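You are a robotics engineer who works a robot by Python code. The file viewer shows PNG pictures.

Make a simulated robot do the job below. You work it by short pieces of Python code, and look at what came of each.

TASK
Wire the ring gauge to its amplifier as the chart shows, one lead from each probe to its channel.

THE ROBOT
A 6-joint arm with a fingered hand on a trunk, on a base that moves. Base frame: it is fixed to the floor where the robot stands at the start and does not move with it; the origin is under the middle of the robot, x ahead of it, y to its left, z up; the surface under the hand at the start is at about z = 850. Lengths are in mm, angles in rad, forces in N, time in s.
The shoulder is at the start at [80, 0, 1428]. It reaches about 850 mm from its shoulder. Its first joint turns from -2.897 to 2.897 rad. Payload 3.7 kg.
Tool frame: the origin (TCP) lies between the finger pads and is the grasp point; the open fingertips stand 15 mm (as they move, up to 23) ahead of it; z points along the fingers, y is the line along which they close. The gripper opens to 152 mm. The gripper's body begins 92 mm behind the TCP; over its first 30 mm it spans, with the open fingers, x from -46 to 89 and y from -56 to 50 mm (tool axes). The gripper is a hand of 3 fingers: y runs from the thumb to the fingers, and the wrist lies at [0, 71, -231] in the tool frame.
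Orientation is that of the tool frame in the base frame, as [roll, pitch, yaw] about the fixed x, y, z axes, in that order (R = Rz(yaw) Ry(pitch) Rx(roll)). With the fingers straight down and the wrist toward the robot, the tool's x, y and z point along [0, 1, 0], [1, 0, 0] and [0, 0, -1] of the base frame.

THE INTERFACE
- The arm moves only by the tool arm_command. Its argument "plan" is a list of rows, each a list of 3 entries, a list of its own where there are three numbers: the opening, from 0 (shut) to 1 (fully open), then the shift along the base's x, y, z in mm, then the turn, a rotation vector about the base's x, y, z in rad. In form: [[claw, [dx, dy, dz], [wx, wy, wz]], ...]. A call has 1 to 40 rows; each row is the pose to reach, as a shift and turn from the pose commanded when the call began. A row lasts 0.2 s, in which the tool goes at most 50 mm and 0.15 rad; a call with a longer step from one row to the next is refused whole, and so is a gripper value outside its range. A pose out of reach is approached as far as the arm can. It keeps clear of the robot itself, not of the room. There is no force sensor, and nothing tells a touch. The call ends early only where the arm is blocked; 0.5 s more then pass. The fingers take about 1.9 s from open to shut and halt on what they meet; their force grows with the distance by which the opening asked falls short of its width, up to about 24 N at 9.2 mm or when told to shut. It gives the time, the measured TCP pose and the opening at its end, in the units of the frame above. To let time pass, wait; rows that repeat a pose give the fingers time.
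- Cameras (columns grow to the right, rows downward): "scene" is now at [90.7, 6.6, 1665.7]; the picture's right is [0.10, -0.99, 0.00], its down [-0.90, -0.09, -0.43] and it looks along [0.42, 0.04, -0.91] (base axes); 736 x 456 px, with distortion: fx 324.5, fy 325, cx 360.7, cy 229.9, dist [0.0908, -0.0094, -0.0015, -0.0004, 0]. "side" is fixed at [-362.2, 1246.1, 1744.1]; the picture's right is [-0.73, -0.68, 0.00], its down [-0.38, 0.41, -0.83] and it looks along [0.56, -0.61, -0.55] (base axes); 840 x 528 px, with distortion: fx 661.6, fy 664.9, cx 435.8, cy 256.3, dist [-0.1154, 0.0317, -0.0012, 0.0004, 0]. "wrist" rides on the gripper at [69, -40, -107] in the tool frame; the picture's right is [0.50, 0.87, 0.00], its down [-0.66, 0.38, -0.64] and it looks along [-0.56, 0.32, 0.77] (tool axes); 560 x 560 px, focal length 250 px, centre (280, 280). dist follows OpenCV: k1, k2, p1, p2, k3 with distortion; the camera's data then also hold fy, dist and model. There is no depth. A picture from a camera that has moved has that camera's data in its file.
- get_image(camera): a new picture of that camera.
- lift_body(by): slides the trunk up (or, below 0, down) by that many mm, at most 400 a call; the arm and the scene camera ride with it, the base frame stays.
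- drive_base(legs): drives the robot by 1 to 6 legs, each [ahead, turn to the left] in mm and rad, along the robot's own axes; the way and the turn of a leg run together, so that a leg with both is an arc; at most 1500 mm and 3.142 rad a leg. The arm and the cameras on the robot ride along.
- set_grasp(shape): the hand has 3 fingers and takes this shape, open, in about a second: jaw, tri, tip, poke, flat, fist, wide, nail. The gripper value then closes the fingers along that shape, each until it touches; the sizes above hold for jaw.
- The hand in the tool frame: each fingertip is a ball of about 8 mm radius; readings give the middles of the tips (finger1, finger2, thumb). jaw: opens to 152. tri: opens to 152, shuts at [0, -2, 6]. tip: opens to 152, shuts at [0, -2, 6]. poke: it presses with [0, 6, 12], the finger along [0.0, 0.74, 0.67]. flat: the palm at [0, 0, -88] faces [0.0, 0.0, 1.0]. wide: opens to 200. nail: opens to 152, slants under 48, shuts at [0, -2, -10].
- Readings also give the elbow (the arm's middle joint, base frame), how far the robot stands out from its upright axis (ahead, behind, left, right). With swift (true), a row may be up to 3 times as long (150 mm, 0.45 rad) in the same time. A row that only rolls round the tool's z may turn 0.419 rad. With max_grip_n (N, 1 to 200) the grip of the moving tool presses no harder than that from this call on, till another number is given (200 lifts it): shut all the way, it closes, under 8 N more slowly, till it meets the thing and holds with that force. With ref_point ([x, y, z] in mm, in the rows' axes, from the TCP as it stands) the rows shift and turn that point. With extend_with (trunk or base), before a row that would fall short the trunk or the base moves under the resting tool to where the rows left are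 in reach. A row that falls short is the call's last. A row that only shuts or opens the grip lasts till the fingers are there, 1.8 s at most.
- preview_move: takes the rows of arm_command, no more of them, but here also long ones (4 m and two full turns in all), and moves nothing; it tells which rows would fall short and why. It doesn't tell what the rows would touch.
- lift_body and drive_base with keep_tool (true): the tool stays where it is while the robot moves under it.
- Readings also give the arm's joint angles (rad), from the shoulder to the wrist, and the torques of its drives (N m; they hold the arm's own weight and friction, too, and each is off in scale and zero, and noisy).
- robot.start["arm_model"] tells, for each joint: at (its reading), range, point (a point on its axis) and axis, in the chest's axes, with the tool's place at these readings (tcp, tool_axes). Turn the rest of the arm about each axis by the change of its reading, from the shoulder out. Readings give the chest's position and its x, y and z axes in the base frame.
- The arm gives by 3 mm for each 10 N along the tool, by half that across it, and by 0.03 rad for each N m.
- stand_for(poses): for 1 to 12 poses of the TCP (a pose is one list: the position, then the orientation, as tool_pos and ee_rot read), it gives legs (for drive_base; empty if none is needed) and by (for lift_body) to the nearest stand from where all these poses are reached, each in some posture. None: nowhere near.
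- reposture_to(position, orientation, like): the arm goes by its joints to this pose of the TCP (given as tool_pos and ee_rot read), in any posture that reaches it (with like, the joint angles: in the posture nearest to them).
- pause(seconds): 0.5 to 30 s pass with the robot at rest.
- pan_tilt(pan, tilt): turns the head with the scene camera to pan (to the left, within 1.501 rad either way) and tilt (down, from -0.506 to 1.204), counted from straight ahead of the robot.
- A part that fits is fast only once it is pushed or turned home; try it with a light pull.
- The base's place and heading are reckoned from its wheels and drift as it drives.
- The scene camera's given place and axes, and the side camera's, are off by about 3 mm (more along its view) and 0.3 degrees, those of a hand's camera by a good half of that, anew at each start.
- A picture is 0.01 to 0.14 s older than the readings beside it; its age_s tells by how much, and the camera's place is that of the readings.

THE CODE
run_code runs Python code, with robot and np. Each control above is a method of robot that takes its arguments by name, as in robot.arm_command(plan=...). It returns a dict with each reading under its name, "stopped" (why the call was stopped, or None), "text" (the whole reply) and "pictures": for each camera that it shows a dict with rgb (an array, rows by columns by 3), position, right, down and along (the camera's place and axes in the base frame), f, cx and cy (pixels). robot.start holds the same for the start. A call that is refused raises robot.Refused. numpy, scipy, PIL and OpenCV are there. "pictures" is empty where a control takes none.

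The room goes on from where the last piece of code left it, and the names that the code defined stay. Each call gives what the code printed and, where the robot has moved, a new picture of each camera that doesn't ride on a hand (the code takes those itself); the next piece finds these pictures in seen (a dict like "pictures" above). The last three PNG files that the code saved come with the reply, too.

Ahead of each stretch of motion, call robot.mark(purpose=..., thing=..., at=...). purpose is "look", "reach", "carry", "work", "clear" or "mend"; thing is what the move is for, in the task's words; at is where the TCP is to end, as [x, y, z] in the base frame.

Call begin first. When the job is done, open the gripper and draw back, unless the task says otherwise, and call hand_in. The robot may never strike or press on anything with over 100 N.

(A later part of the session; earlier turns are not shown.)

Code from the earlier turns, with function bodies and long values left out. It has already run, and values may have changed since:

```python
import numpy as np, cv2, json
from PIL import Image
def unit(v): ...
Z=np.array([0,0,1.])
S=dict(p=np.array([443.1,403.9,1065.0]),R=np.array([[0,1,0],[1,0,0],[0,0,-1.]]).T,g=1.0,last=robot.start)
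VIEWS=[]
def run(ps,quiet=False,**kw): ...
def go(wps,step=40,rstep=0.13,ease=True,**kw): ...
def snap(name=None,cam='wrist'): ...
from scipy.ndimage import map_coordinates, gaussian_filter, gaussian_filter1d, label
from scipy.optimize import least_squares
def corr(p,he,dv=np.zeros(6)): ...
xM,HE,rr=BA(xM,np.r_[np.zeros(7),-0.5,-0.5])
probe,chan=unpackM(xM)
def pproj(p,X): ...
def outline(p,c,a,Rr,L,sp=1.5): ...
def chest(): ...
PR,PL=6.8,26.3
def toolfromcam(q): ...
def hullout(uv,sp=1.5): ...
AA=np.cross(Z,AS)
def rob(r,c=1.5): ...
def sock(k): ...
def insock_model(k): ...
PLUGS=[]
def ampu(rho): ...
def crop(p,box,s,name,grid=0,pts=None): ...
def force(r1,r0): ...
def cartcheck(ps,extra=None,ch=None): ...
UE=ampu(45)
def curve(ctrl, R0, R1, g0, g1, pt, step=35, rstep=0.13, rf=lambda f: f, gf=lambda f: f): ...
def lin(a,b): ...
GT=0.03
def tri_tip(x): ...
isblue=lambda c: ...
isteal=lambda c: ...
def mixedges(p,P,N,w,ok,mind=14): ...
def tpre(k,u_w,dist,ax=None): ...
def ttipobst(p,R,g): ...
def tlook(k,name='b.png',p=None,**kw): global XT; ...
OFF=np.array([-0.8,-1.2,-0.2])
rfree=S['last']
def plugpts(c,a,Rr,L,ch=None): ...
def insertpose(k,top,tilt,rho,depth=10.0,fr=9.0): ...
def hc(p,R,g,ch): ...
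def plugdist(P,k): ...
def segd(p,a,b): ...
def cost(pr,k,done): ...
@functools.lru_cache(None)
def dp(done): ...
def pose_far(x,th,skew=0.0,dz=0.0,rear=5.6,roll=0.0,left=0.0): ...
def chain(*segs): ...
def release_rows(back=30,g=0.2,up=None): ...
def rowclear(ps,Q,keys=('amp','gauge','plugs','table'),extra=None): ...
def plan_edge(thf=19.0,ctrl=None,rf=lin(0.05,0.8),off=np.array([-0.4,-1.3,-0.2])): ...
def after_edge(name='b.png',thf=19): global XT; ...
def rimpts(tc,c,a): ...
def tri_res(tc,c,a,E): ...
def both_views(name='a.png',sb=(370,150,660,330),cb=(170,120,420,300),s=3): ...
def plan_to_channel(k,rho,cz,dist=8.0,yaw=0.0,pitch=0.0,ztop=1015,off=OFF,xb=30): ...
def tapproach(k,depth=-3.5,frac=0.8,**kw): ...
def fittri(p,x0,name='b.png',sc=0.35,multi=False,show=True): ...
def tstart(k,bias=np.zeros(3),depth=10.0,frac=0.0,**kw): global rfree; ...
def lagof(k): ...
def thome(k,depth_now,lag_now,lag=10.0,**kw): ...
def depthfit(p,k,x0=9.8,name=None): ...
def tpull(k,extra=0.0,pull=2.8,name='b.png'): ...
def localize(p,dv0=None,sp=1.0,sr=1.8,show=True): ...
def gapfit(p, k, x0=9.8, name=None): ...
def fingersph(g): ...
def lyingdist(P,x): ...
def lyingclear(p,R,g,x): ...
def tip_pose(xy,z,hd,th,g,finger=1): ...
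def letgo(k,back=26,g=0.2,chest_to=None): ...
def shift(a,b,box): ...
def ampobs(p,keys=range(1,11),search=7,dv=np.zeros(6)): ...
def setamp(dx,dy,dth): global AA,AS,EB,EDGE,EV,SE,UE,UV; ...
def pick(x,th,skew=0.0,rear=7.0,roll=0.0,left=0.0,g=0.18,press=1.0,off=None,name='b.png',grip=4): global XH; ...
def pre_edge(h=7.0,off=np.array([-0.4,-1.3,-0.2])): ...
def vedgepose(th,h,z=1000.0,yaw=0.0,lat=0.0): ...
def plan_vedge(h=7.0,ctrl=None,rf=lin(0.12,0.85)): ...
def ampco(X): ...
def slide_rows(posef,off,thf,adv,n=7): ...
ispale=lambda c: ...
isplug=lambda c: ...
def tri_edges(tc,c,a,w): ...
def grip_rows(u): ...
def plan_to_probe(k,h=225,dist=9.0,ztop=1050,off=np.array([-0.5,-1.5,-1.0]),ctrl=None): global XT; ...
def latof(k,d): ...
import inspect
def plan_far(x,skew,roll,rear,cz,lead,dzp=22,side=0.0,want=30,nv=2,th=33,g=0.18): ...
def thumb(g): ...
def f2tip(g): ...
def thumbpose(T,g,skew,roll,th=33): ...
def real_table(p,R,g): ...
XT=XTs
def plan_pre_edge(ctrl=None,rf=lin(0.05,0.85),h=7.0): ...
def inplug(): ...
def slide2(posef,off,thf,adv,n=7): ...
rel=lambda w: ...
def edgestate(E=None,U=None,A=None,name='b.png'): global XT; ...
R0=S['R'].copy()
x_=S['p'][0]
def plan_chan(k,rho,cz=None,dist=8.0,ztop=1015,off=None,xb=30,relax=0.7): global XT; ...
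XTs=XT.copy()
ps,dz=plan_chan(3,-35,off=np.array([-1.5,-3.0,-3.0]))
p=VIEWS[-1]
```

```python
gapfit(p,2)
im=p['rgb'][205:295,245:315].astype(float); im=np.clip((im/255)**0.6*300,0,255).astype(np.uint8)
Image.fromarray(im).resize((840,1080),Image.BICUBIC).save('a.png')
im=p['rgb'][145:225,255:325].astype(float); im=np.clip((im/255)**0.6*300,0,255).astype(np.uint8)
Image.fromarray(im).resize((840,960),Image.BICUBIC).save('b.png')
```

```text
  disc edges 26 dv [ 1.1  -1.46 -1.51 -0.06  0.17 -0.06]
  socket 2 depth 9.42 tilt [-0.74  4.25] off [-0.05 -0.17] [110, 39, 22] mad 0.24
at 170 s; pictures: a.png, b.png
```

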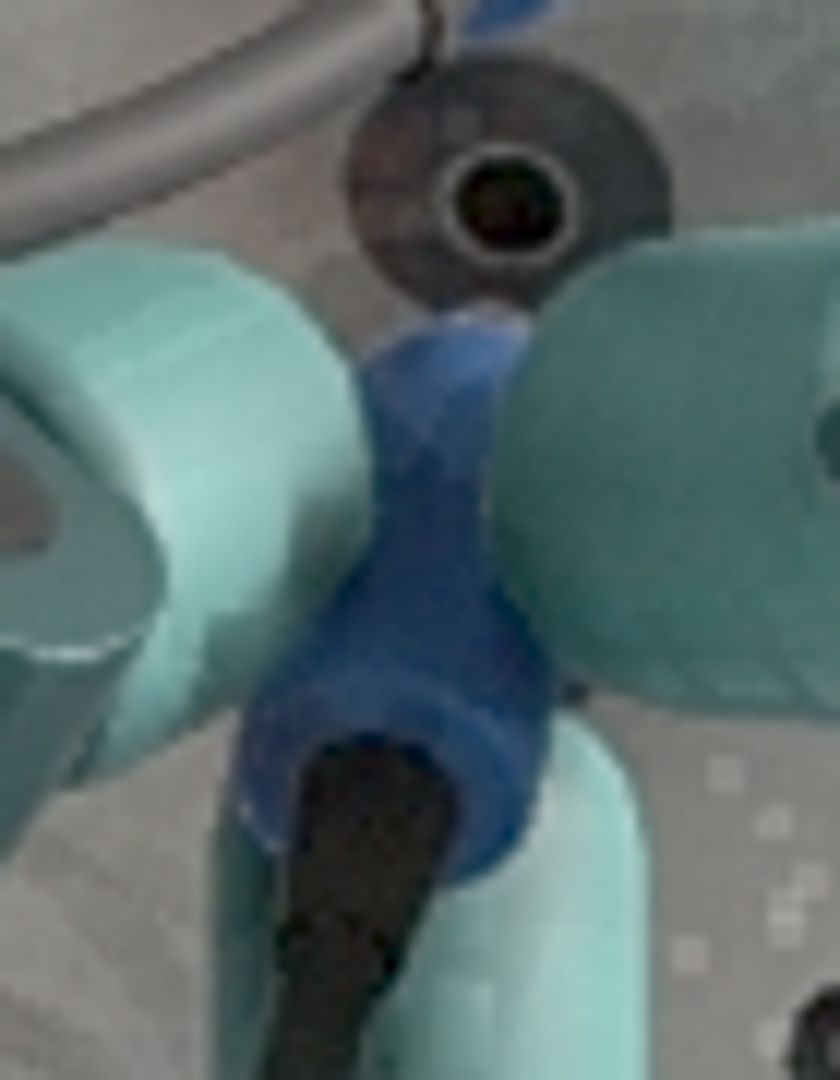

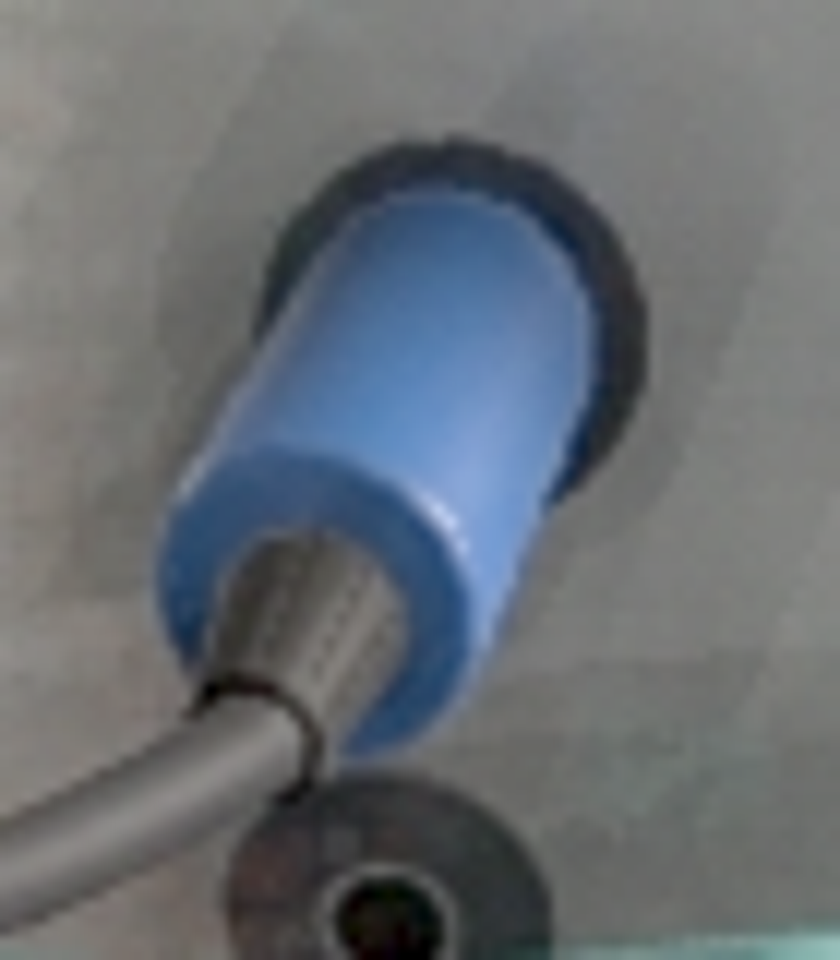

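```python
# localize with ch1 and the hole of ch3
def holecentre(p,u0,rad=5.5):
    g=p['rgb'].astype(float).mean(2); u0=np.array(u0,float)
    for _ in range(3):
        yy,xx=np.mgrid[int(u0[1])-9:int(u0[1])+10,int(u0[0])-9:int(u0[0])+10]; v=g[yy,xx]; m=np.hypot(xx-u0[0],yy-u0[1])<rad
        lo,hi=np.percentile(v[m],10),np.percentile(v[m],90); w=np.clip((lo+0.6*(hi-lo)-v)/(0.4*(hi-lo)),0,1)*m; u0=np.array([(w*xx).sum(),(w*yy).sum()])/w.sum()
    return u0
u3=holecentre(p,(286.8,221.4)); print(u3,p['ob'])
def reloc(p,extra):
    ob=list(p['ob'])+extra; X=np.array([probe[k] if isinstance(k,str) else chan[k] for k,_ in ob]); U=np.array([u for _,u in ob])
    dv=least_squares(lambda d:np.r_[rob(((pproj(corr(p,HE,d),X)-U)/0.2).ravel(),2),d[:3]/1.0,d[3:]/1.8],p['dv']).x; p['ob']=ob; p['dv']=dv
    print('  reloc',dv,np.abs(pproj(corr(p,HE,dv),X)-U).max()); return corr(p,HE,dv)
q=reloc(p,[(3,u3)]); depthfit(p,2); gapfit(p,2)
m=insock_model(2); c,a=m(np.array([9.85,0,0,0,0.]))
crop(q,(255,145,325,225),12,'b.png',10,np.vstack([outline(q,c,a,PR,PL,3)[0],hullout(pproj(q,rimpts(q,c,a)),3)[0] if False else outline(q,c,a,PR,PL,3)[0]]));
for i,v in enumerate(VIEWS):
    qq=corr(v,HE); dd=chan[9]-qq['position']
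    if np.linalg.norm(dd)<190 and dd@qq['along']>50 and dd@AA>20: print(i,v['r']['clock'],pproj(qq,chan[9]).round(),round(np.linalg.norm(dd)),v['r']['finger_gap'])
```

```text
[286.95 221.76] [(1, array([299.68, 104.07]))]
  reloc [ 0.6  -1.33 -1.4   0.54  0.6  -0.26] 0.07410672425041298
  socket 2 depth 9.19 tilt [-0.78  4.26] off [-0.05 -0.15] [110, 39, 22] mad 0.25
  disc edges 26 dv [ 0.79 -1.35 -1.48  0.37  0.19 -0.26]
  socket 2 depth 9.32 tilt [-0.77  4.28] off [-0.05 -0.16] [110, 39, 22] mad 0.25
27 35.4 [[-247.  138.]] 181 27.4
28 37.3 [[-247.  148.]] 185 14.6
29 38.3 [[-255.  148.]] 186 15.6
30 39.2 [[-254.  155.]] 186 15.2
31 40.3 [[-278.  156.]] 185 15.3
32 40.8 [[-280.  162.]] 184 15.3
33 41.8 [[-283.  157.]] 184 14.6
39 55.8 [[287. 212.]] 179 17.7
40 56.5 [[276. 227.]] 167 17.7
41 57.3 [[276. 235.]] 162 18.2
42 58.2 [[271. 236.]] 159 17.1
43 58.2 [[271. 236.]] 159 17.1
44 63.0 [[429. 281.]] 154 33.1
45 65.8 [[435. 285.]] 155 18.6
46 68.4 [[468. 286.]] 149 16.7
52 77.7 [[284. 221.]] 162 12.5
53 78.7 [[280. 233.]] 154 12.2
54 79.6 [[280. 237.]] 151 12.1
55 80.0 [[280. 239.]] 149 12.1
56 80.4 [[280. 240.]] 148 12.2
57 81.3 [[278. 239.]] 150 12.0
at 170 s; pictures: b.png
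```

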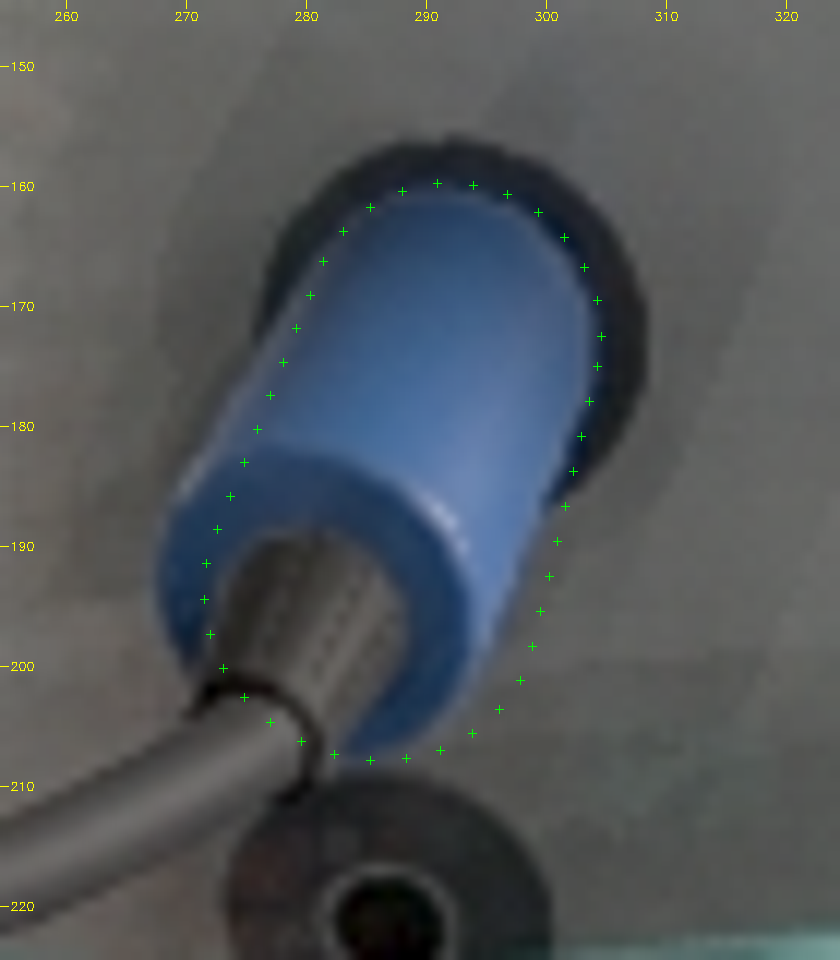

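```python
for x0 in (XT,XTs,np.array([-0.3,0.3,8.5,0.2,0.08])):
    xx=fittri(p,x0,name='b.png',multi=True,sc=0.5)
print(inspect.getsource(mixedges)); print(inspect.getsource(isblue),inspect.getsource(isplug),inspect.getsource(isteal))
```

```text
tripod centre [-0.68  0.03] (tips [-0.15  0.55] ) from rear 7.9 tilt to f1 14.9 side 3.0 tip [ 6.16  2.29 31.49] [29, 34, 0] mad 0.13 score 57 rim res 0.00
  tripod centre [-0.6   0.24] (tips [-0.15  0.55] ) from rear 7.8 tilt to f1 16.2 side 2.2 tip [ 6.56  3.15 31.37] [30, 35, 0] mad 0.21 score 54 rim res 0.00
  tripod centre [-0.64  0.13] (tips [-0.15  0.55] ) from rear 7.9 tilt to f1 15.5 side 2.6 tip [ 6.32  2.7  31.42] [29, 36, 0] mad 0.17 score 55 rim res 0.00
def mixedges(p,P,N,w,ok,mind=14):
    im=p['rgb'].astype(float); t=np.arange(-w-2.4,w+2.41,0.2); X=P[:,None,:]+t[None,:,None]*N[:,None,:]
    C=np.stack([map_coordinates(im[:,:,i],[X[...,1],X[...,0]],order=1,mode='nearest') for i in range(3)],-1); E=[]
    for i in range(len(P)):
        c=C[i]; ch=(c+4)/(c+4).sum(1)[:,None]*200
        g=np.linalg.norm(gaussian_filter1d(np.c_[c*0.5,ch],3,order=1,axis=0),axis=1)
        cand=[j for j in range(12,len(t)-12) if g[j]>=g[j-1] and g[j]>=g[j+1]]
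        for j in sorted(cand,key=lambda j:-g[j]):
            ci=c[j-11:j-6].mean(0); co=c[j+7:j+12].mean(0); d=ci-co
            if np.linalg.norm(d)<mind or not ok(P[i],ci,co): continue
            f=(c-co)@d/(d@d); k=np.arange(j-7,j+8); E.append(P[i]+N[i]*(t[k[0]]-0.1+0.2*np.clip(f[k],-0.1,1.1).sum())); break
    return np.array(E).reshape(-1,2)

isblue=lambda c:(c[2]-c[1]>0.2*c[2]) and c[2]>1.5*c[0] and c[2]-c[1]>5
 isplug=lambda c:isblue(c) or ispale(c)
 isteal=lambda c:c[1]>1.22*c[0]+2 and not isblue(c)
at 170 s; pictures: b.png
```

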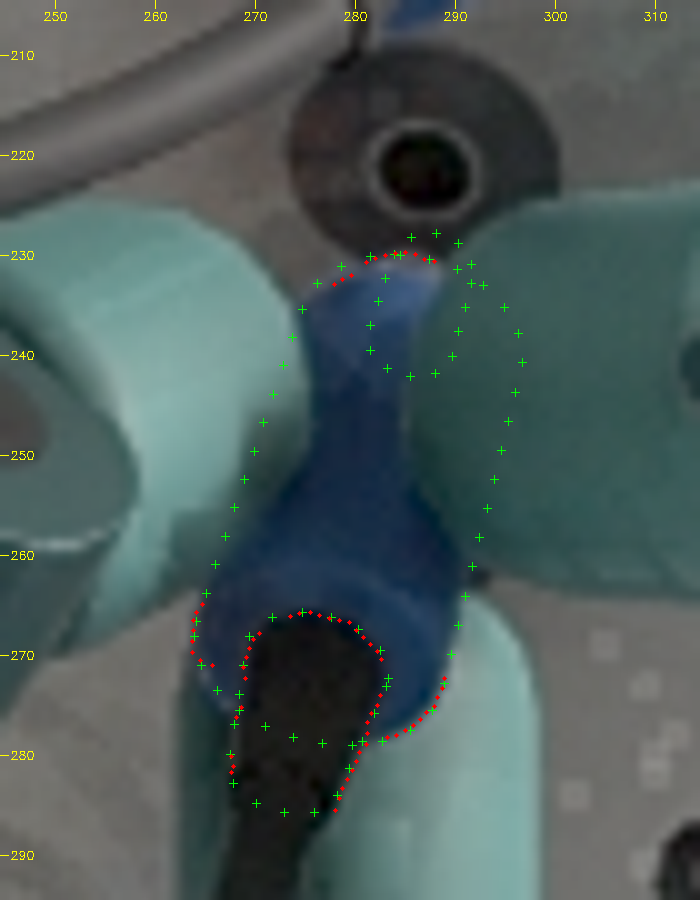

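```python
def blue_edges(tc,P,N,w):
    im=tc['rgb'].astype(float); t=np.arange(-w-2.4,w+2.41,0.2); X=P[:,None,:]+t[None,:,None]*N[:,None,:]
    C=np.stack([map_coordinates(im[:,:,i],[X[...,1],X[...,0]],order=1,mode='nearest') for i in range(3)],-1); E=[]
    for i in range(len(P)):
        c=C[i]; b=c[:,2]-0.5*(c[:,1]+c[:,0]); g=-gaussian_filter1d(b,3,order=1); j=12+int(np.argmax(g[12:-12]))
        ci=c[j-11:j-6].mean(0); co=c[j+7:j+12].mean(0); bi=b[j-11:j-6].mean(); bo=b[j+7:j+12].mean()
        if not isblue(ci) or bi<14 or bo>0.4*bi or isteal(co): continue
        k=np.arange(j-7,j+8); f=(b-bo)/(bi-bo); E.append(P[i]+N[i]*(t[k[0]]-0.1+0.2*np.clip(f[k],-0.1,1.1).sum()))
    return np.array(E).reshape(-1,2)
_tri_edges0=tri_edges
def tri_edges(tc,c,a,w):
    E1,E2,E3=_tri_edges0(tc,c,a,w)
    ax=unit(np.diff(pproj(tc,[c,c-a*5]),axis=0)[0]); fv=pproj(tc,c+a*PL/2)[0]
    P,N=outline(tc,c,a,PR,PL,1.0); m=(N@ax<-0.55)&((P-fv)@ax<2)
    Eb=blue_edges(tc,P[m],N[m],max(w,2))
    if len(Eb)>=5 and len(E1): E1=np.vstack([E1[(E1-fv)@ax>=-2],Eb[(Eb-fv)@ax<-2]])
    return E1,E2,E3
XT=fittri(p,XT,name='b.png',multi=True,sc=0.5)
# check on an earlier clear picture
_=fittri(VIEWS[-2],XTs,name=None,sc=1.0)
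```

```text
tripod centre [-0.92  0.07] (tips [-0.15  0.55] ) from rear 8.0 tilt to f1 12.8 side 1.1 tip [ 4.59  2.67 31.63] [33, 34, 0] mad 0.14 score 60 rim res 0.00
  tripod centre [ 0.1 -0.3] (tips [ 0.24 -0.47] ) from rear 8.8 tilt to f1 16.9 side 1.7 tip [ 7.14  2.87 30.33] [42, 28, 24] mad 0.13 score 86 rim res 0.07
at 170 s; pictures: b.png
```

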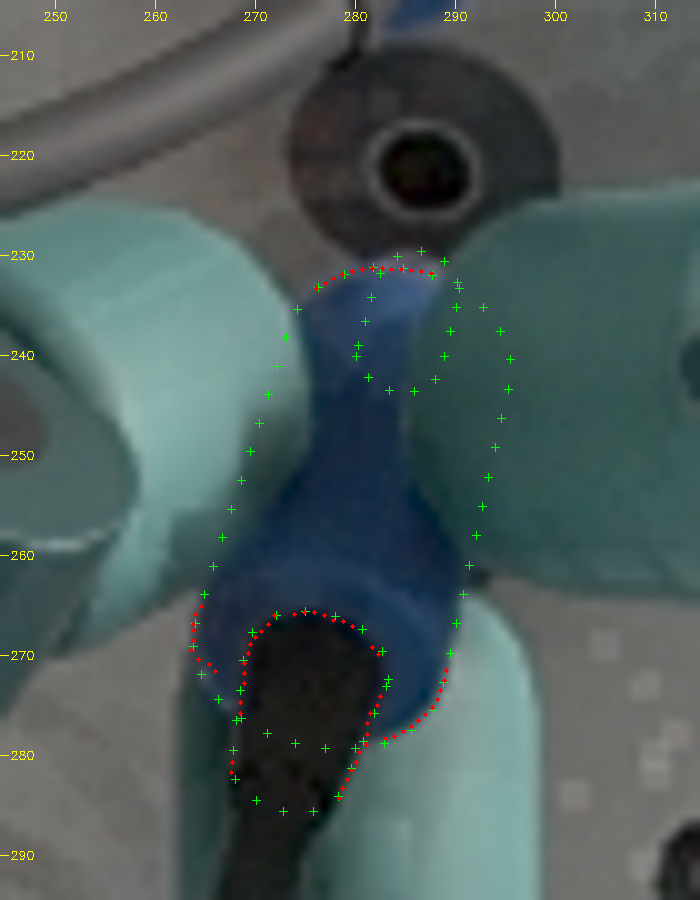

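```python
def tset(p,k):
    q=corr(p,HE,p['dv']); tp,tR=toolfromcam(q); S['true']=(tp,tR); tip,a=tri_tip(XT); c,ax=sock(k); d=tp+tR@tip-c; aw=tR@a
    print('  tip-hole lateral',d-ax*(d@ax),'depth %.2f'%(d@ax),'tilt %.1f deg'%np.degrees(np.arccos(aw@ax)),aw,'| tcp-cmd',tp-S['p']); return d,aw
reloc(p,[]); tset(p,3)
d,aw=tapproach(3,multi=True)
```

```text
reloc [ 0.6  -1.33 -1.4   0.54  0.6  -0.26] 0.07410736831693043
  tip-hole lateral [ 0.   -0.91  1.4 ] depth -9.06 tilt 0.8 deg [1.   0.01 0.01] | tcp-cmd [-3.26 -3.24 -1.65]
   {'amp': 16, 'gauge': 14, 'chart': 29, 'plugs': 8}
t 171.0 tcp [565.1 372.9 945.7] err [-1.95 -1.46 -1.41] rot mrad [-4.33  2.68 -0.04] gap 11.1 q [-0.95  0.6   0.65 -0.74 -0.76  1.74] chest 1425.8 stopped None
  loc [1] dv [-0.18 -0.66 -0.24  0.    0.11 -0.3 ] maxres 0.01
  tripod centre [-0.51 -0.16] (tips [-0.01  0.46] ) from rear 8.5 tilt to f1 12.3 side 0.9 tip [ 4.65  2.34 31.16] [32, 31, 1] mad 0.13 score 56 rim res -0.69
  tip-hole lateral [-0.    0.6  -0.16] depth -4.04 tilt 0.4 deg [ 1.   -0.01 -0.  ] | tcp-cmd [-3.32 -2.86 -1.64]
at 171 s; pictures: scene, side, b.png
```

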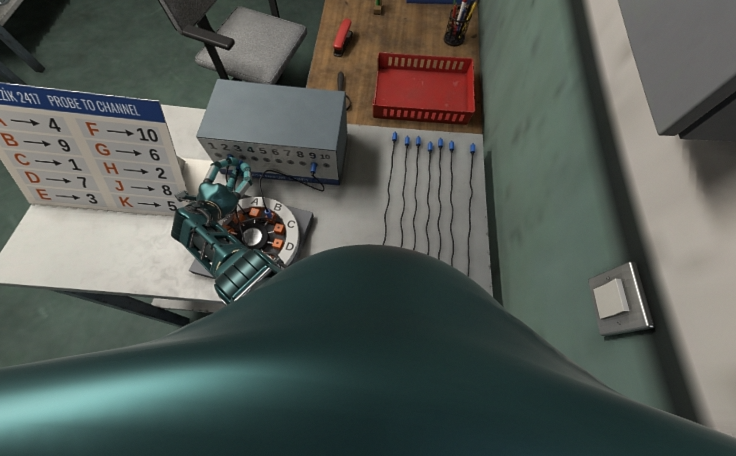

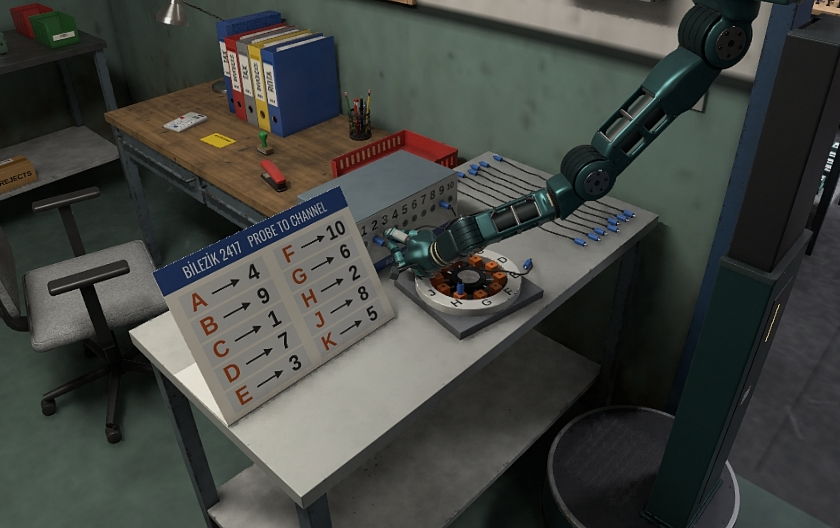

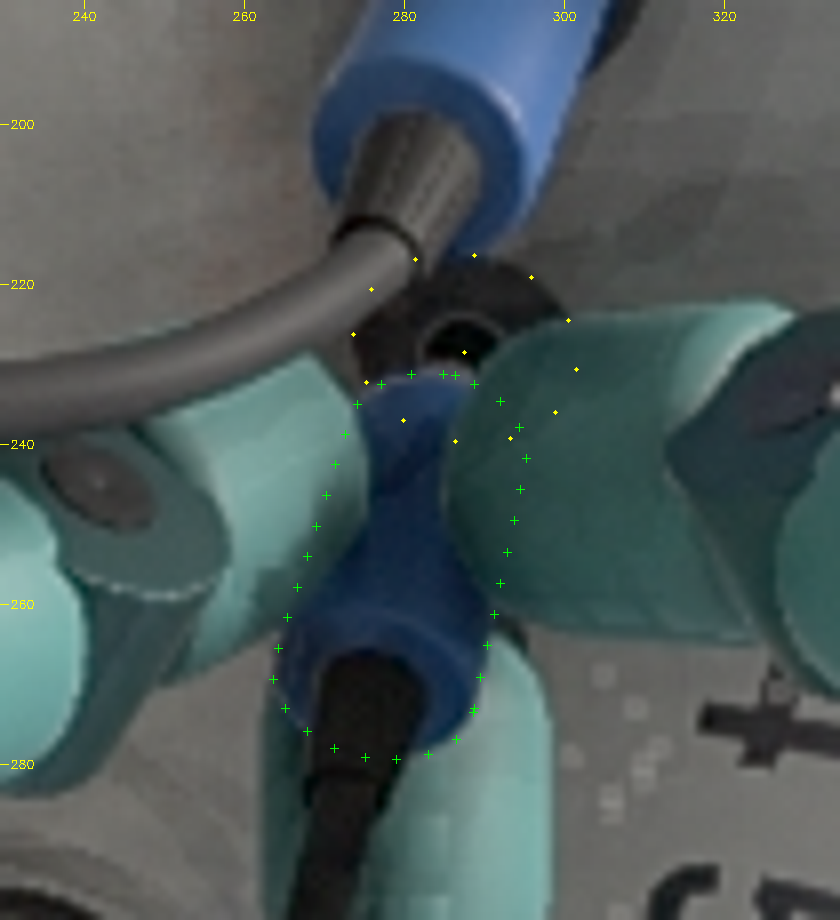

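```python
d,aw=tstart(3,depth=10.0,multi=True)
def lagof(k): c,ax=sock(k); return (S['p']-np.array(S['last']['tool_pos']))@ax
print('lag',lagof(3))
```

```text
t 172.3 tcp [573.8 373.2 945.7] err [-7.29 -0.57 -1.57] rot mrad [-6.3  -1.59  3.96] gap 11.6 q [-0.93  0.65  0.54 -0.78 -0.7   1.78] chest 1425.4 stopped None
  force [ 4.45 -0.25 -0.37]
  loc [1] dv [-0.17 -0.48 -0.53  0.04  0.21 -0.21] maxres 0.01
  tripod centre [-0.53  0.27] (tips [-0.01  0.73] ) from rear 9.1 tilt to f1 15.0 side -0.9 tip [ 5.14  4.04 30.3 ] [29, 40, 1] mad 0.17 score 59 rim res -0.85
  tip-hole lateral [ 0.   -0.34  0.92] depth 6.19 tilt 3.1 deg [ 1.   -0.    0.05] | tcp-cmd [-6.56 -3.11 -2.62]
lag 7.292612727920227
at 172 s; pictures: scene, side, b.png
```

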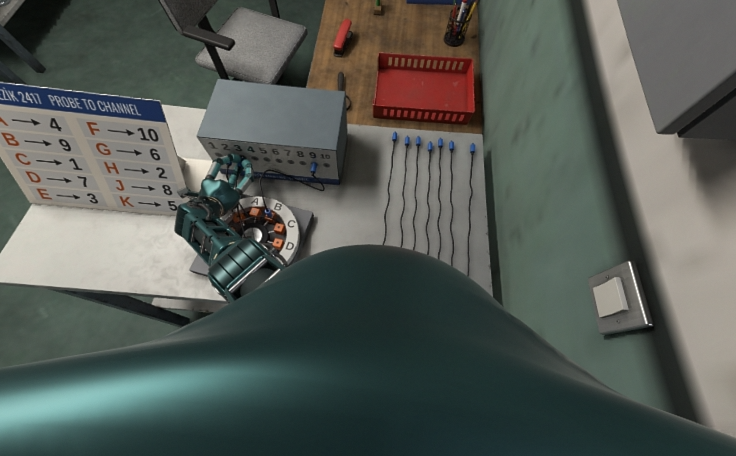

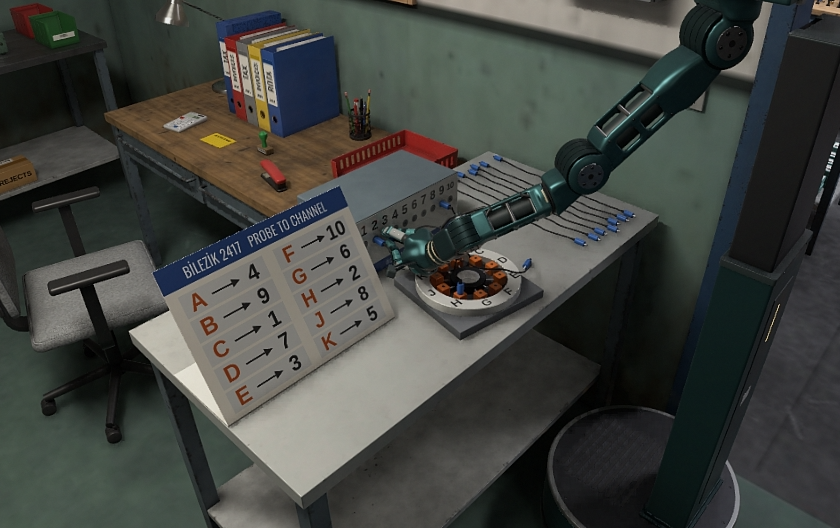

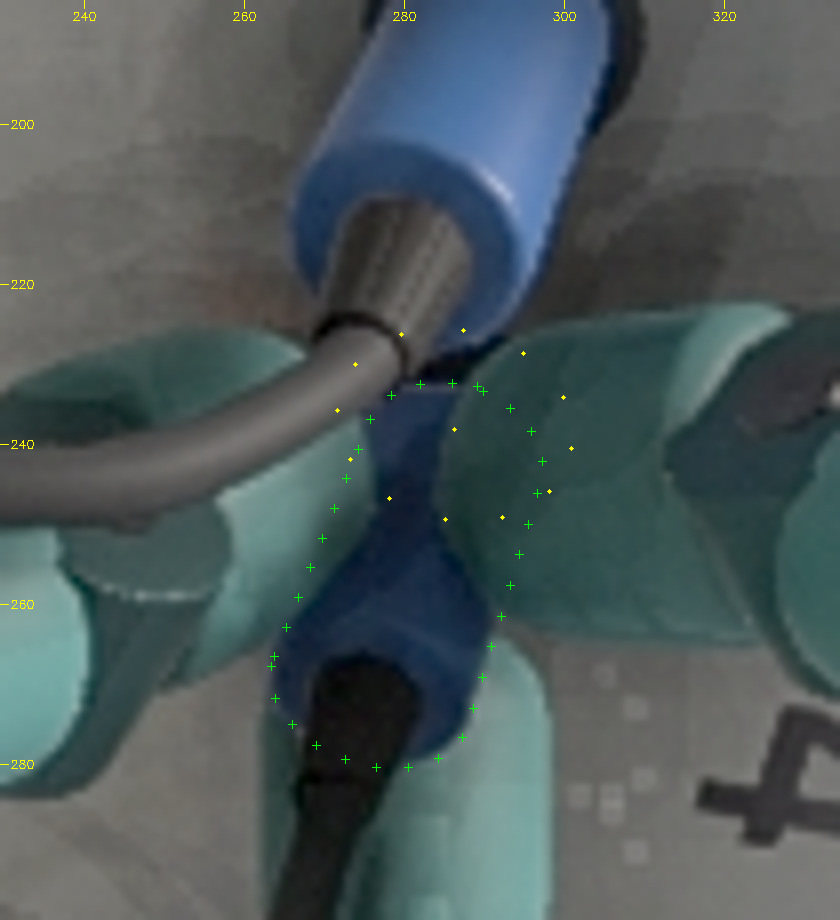

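```python
def push(k,adv,shift=(0,0,0),step=4.2):
    c,ax=sock(k); r=go([(S['p']+np.array(shift,float)+ax*adv,S['R'],GT)],step=step,ease=False); print('  force',force(r,rfree),'lag %.1f'%(lagof(k)))
    d,aw=tlook(k,multi=True); p=VIEWS[-1]
    try: depthfit(p,k,x0=float(np.clip(d@ax,3,10)))
    except Exception as e: print(e)
    return d,aw
d,aw=push(3,7.5,(0,0,1.0))
```

```text
t 173.1 tcp [579.4 372.5 946.3] err [-9.19 -1.28 -1.97] rot mrad [-5.9   0.2   3.76] gap 11.7 q [-0.92  0.69  0.47 -0.8  -0.67  1.81] chest 1424.5 stopped None
  force [ 6.95  0.59 -0.33] lag 9.2
  loc [1] dv [-0.3  -0.98 -0.4   0.01  0.16 -0.4 ] maxres 0.01
  tripod centre [-1.05  0.21] (tips [-0.77  0.29] ) from rear 8.5 tilt to f1 15.3 side 1.0 tip [ 5.3   3.32 30.82] [26, 32, 2] mad 0.14 score 53 rim res -0.36
  tip-hole lateral [-0.    0.24  0.67] depth 10.40 tilt 2.7 deg [1.   0.03 0.04] | tcp-cmd [-10.32  -2.86  -3.22]
  socket 3 depth 10.39 tilt [-1.33  1.49] off [ 0.02 -0.03] [22, 31, 2] mad 0.14
at 173 s; pictures: scene, side, b.png
```

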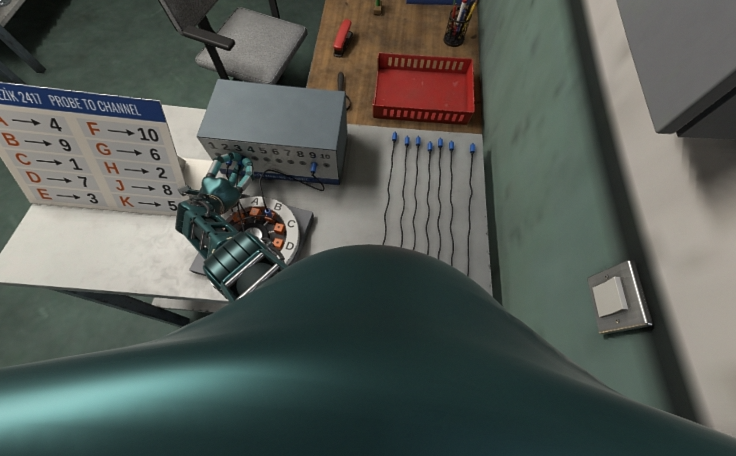

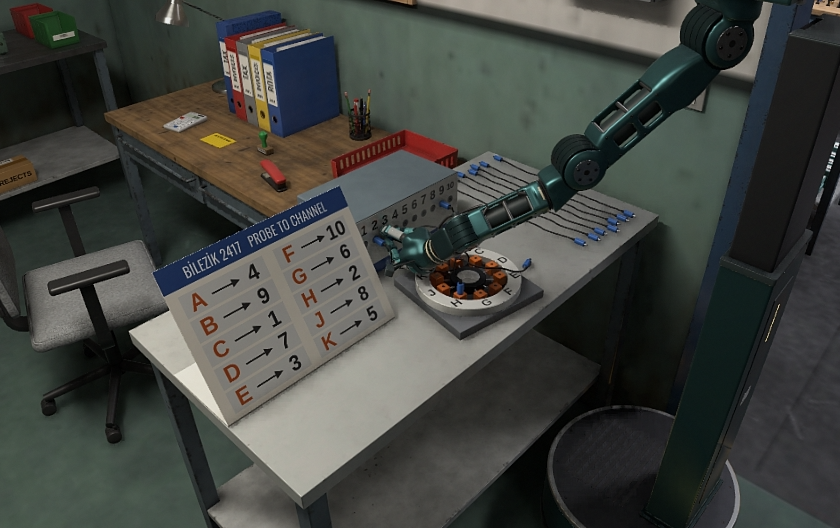

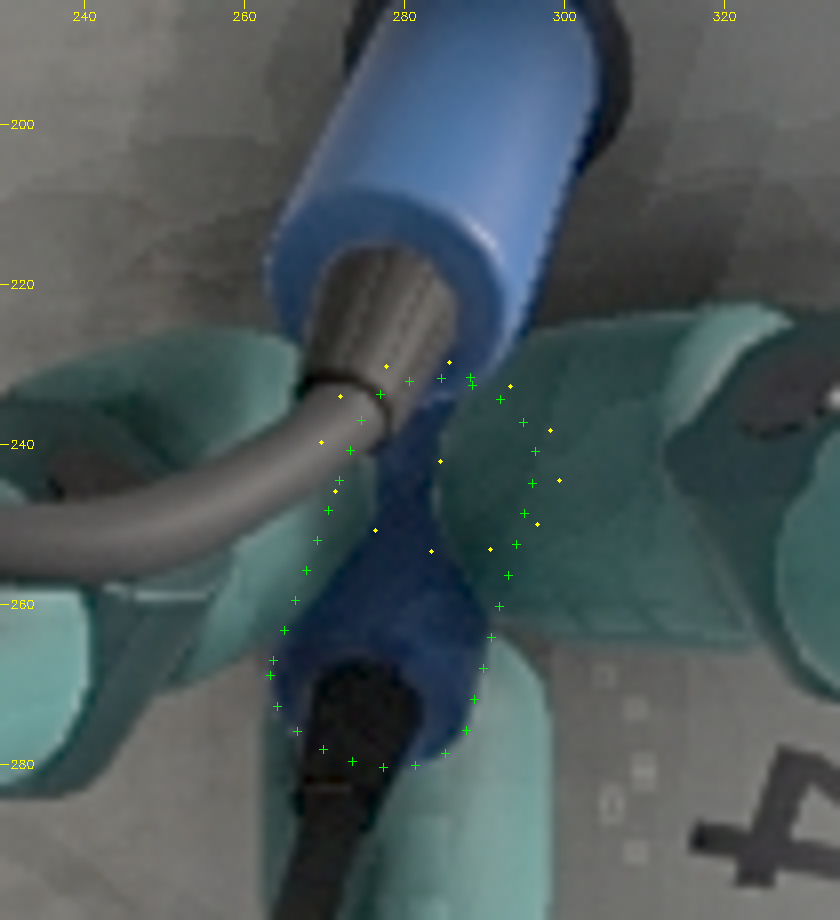

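```python
LAG0=1.5
tpull(3,pull=3.2)
print(VIEWS[-1]['r']['tool_pos']); depthfit(VIEWS[-1],2)
```

```text
t 174.0 tcp [578.7 370.8 946.2] err [ 1.8  -2.97 -2.07] rot mrad [-3.55  1.57  1.56] gap 10.7 q [-0.93  0.64  0.57 -0.76 -0.71  1.76] chest 1425.2 stopped None
  force [-5.45 -0.36  0.21] lag -3.3
  loc [1] dv [-0.36 -0.77 -1.67  0.14  0.65 -0.33] maxres 0.03
  socket 3 depth 10.36 tilt [-2.2  -0.59] off [0.02 0.02] [22, 39, 1] mad 0.16
[578.7, 370.8, 946.2]
  socket 2 depth 8.56 tilt [-0.19  3.05] off [-0.11  0.1 ] [114, 53, 25] mad 0.24
at 174 s; pictures: scene, side, b.png
```

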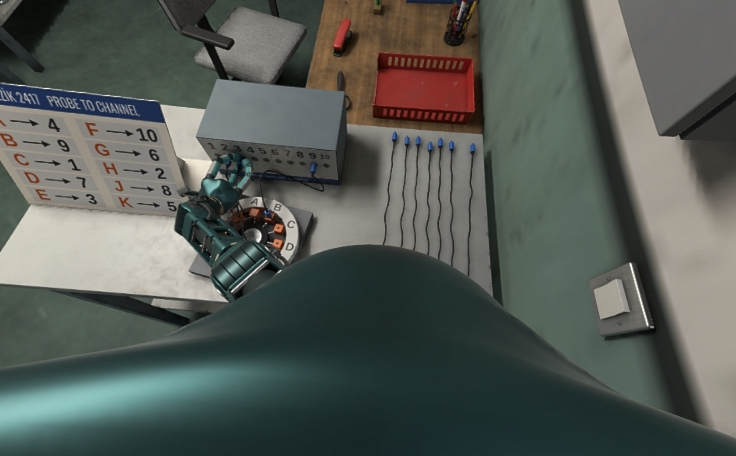

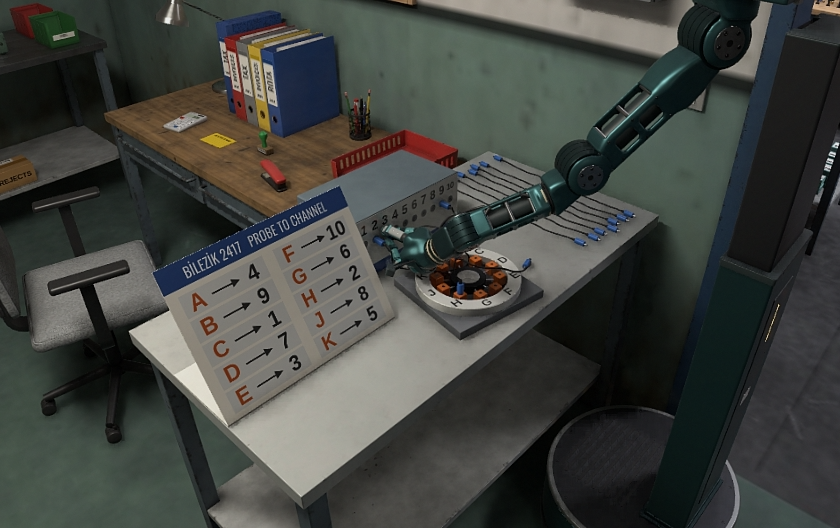

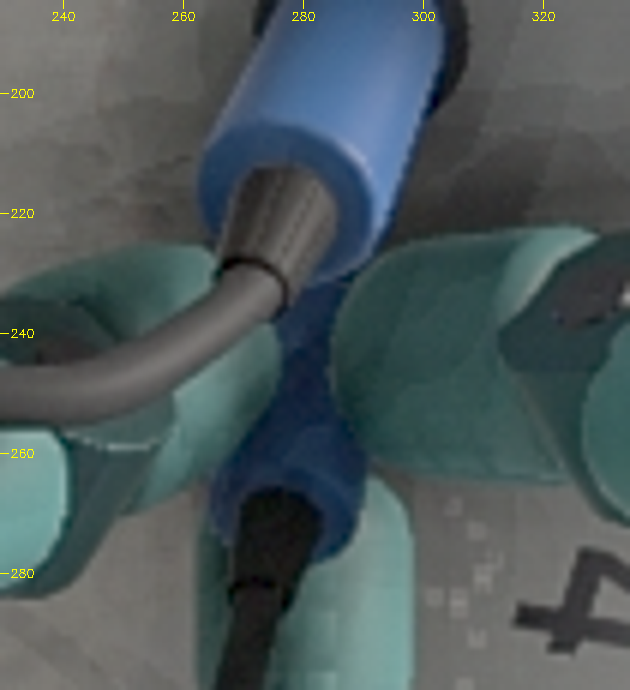

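```python
PLUGS.append(3)
run(letgo(3,back=30),max_grip_n=6)
p=snap(); q=localize(p)
for k in (2,3):
    depthfit(p,k)
    try: gapfit(p,k)
    except Exception as e: print(e)
pts=[]
for k in (2,3):
    c,a=insock_model(k)(np.array([9.85,0,0,0,0.])); pts.append(outline(q,c,a,PR,PL,3)[0])
crop(q,(245,130,335,260),9,'b.png',10,np.vstack(pts));
```

```text
t 175.4 tcp [545.7 374.3 951.1] err [-3.94 -2.74 -1.06] rot mrad [-2.38  2.24  1.97] gap 33.9 q [-0.99  0.54  0.79 -0.7  -0.83  1.71] chest 1425.7 stopped None
  loc [1] dv [-0.24 -1.13  0.15 -0.07 -0.06 -0.57] maxres 0.02
  socket 2 depth 8.68 tilt [-0.26  4.92] off [-0.02 -0.06] [93, 38, 21] mad 0.20
  disc edges 24 dv [ 1.05 -1.49  0.03 -0.07 -0.01 -0.07]
  socket 2 depth 9.10 tilt [-0.18  4.73] off [-0.07 -0.15] [88, 38, 20] mad 0.19
  socket 3 depth 9.40 tilt [-0.31 -0.24] off [0.04 0.19] [80, 29, 20] mad 0.16
  disc edges 15 dv [-1.02 -1.02  0.23  0.25 -0.04 -0.24]
  socket 3 depth 8.91 tilt [-0.37 -0.26] off [0.04 0.2 ] [80, 29, 19] mad 0.17
at 176 s; pictures: scene, side, b.png
```

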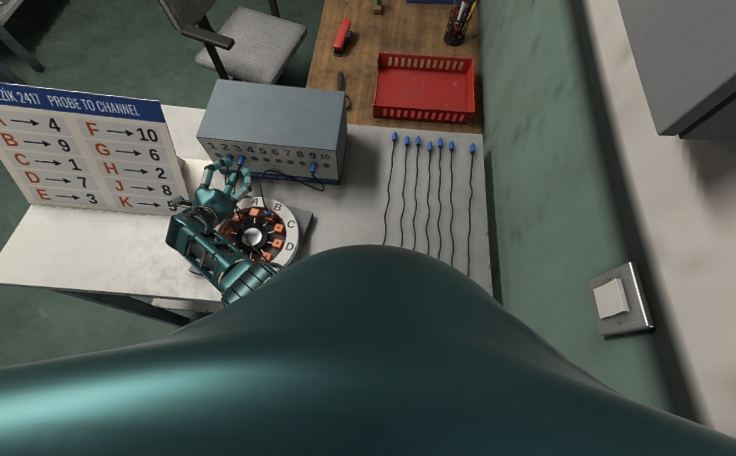

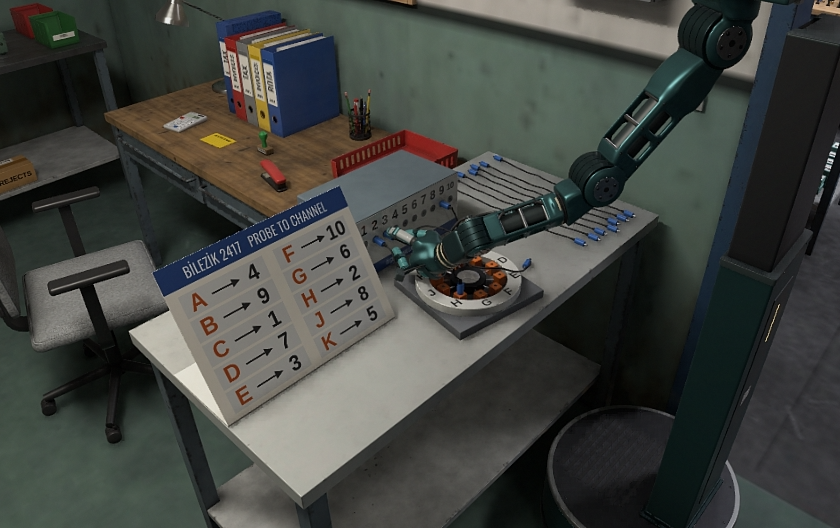

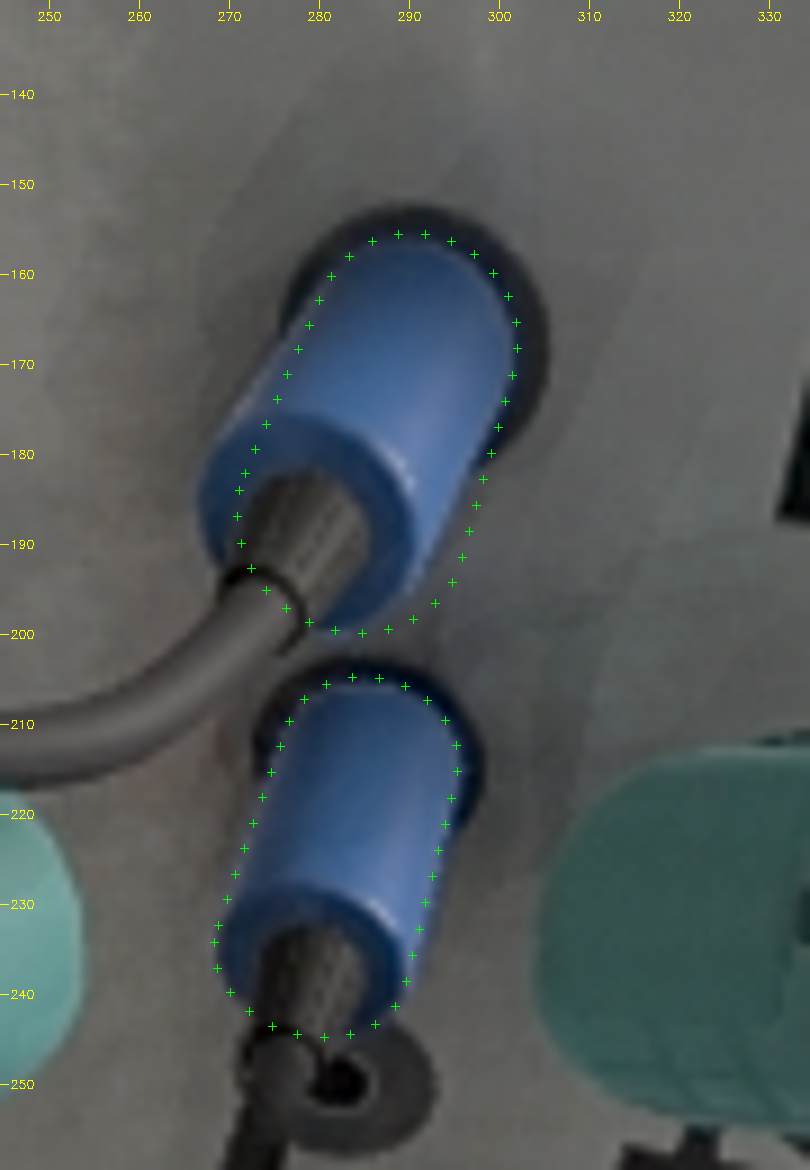

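```python
for k,t0 in ((9,82),('B',45),('H',141)):
  for i,v in enumerate(VIEWS):
    if v['r']['clock']<t0: continue
    qq=corr(v,HE); c,ax=sock(k); dd=c-ax*12-qq['position']; u=pproj(qq,c-ax*12)[0]
    if np.linalg.norm(dd)<300 and dd@qq['along']>40 and 10<u[0]<550 and 10<u[1]<550:
        im=v['rgb'][int(u[1])-1:int(u[1])+2,int(u[0])-1:int(u[0])+2].reshape(-1,3).mean(0)
        if isblue(im): print(k,i,v['r']['clock'],u.round(),round(np.linalg.norm(dd)),im.round())
```

```text
at 176 s; pictures: none, as the robot has not moved
```

```python
tiles=[]
for k,t0 in ((9,81),('B',30),('H',141)):
  for i,v in enumerate(VIEWS):
    if v['r']['clock']<t0: continue
    qq=corr(v,HE); c,ax=sock(k); dd=c-ax*12-qq['position']; u=pproj(qq,c-ax*12)[0]
    if np.linalg.norm(dd)<330 and dd@qq['along']>40 and 25<u[0]<535 and 25<u[1]<535:
        a0,b0=int(u[0])-25,int(u[1])-25; t=v['rgb'][b0:b0+50,a0:a0+50].astype(float); B=((t[:,:,2]-t[:,:,1]>0.22*t[:,:,2])&(t[:,:,2]>1.6*t[:,:,0])&(t[:,:,2]>25)).sum()
        if B>40:
            print(k,i,v['r']['clock'],u.round(),round(np.linalg.norm(dd)),B)
            cc,a=insock_model(k)(np.array([9.85,0,0,0,0.])); im=crop(qq,(a0,b0,a0+50,b0+50),6,'b.png',100,outline(qq,cc,a,PR,PL,3)[0]).copy(); cv2.putText(im,'%s %d'%(k,i),(5,290),0,0.7,(255,255,0),2); tiles.append(im)
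tiles=tiles[:20]
while len(tiles)%5: tiles.append(np.zeros_like(tiles[0]))
Image.fromarray(np.vstack([np.hstack(tiles[i:i+5]) for i in range(0,len(tiles),5)])).save('b.png')
```

```text
9 57 81.3 [275. 253.] 141 768
9 78 129.8 [296. 253.] 230 149
9 79 131.6 [275. 278.] 222 264
9 95 160.4 [195. 243.] 241 103
B 23 30.4 [279. 246.] 151 555
B 24 31.7 [274. 253.] 146 146
B 25 32.7 [282. 253.] 145 632
B 26 33.7 [281. 249.] 145 879
B 27 35.4 [286. 246.] 146 640
B 28 37.3 [280. 250.] 147 433
B 29 38.3 [277. 250.] 146 404
B 30 39.2 [277. 254.] 146 461
B 31 40.3 [276. 256.] 142 470
B 32 40.8 [277. 260.] 142 472
B 33 41.8 [275. 257.] 143 440
B 34 43.4 [277. 228.] 171 374
at 176 s; pictures: b.png
```

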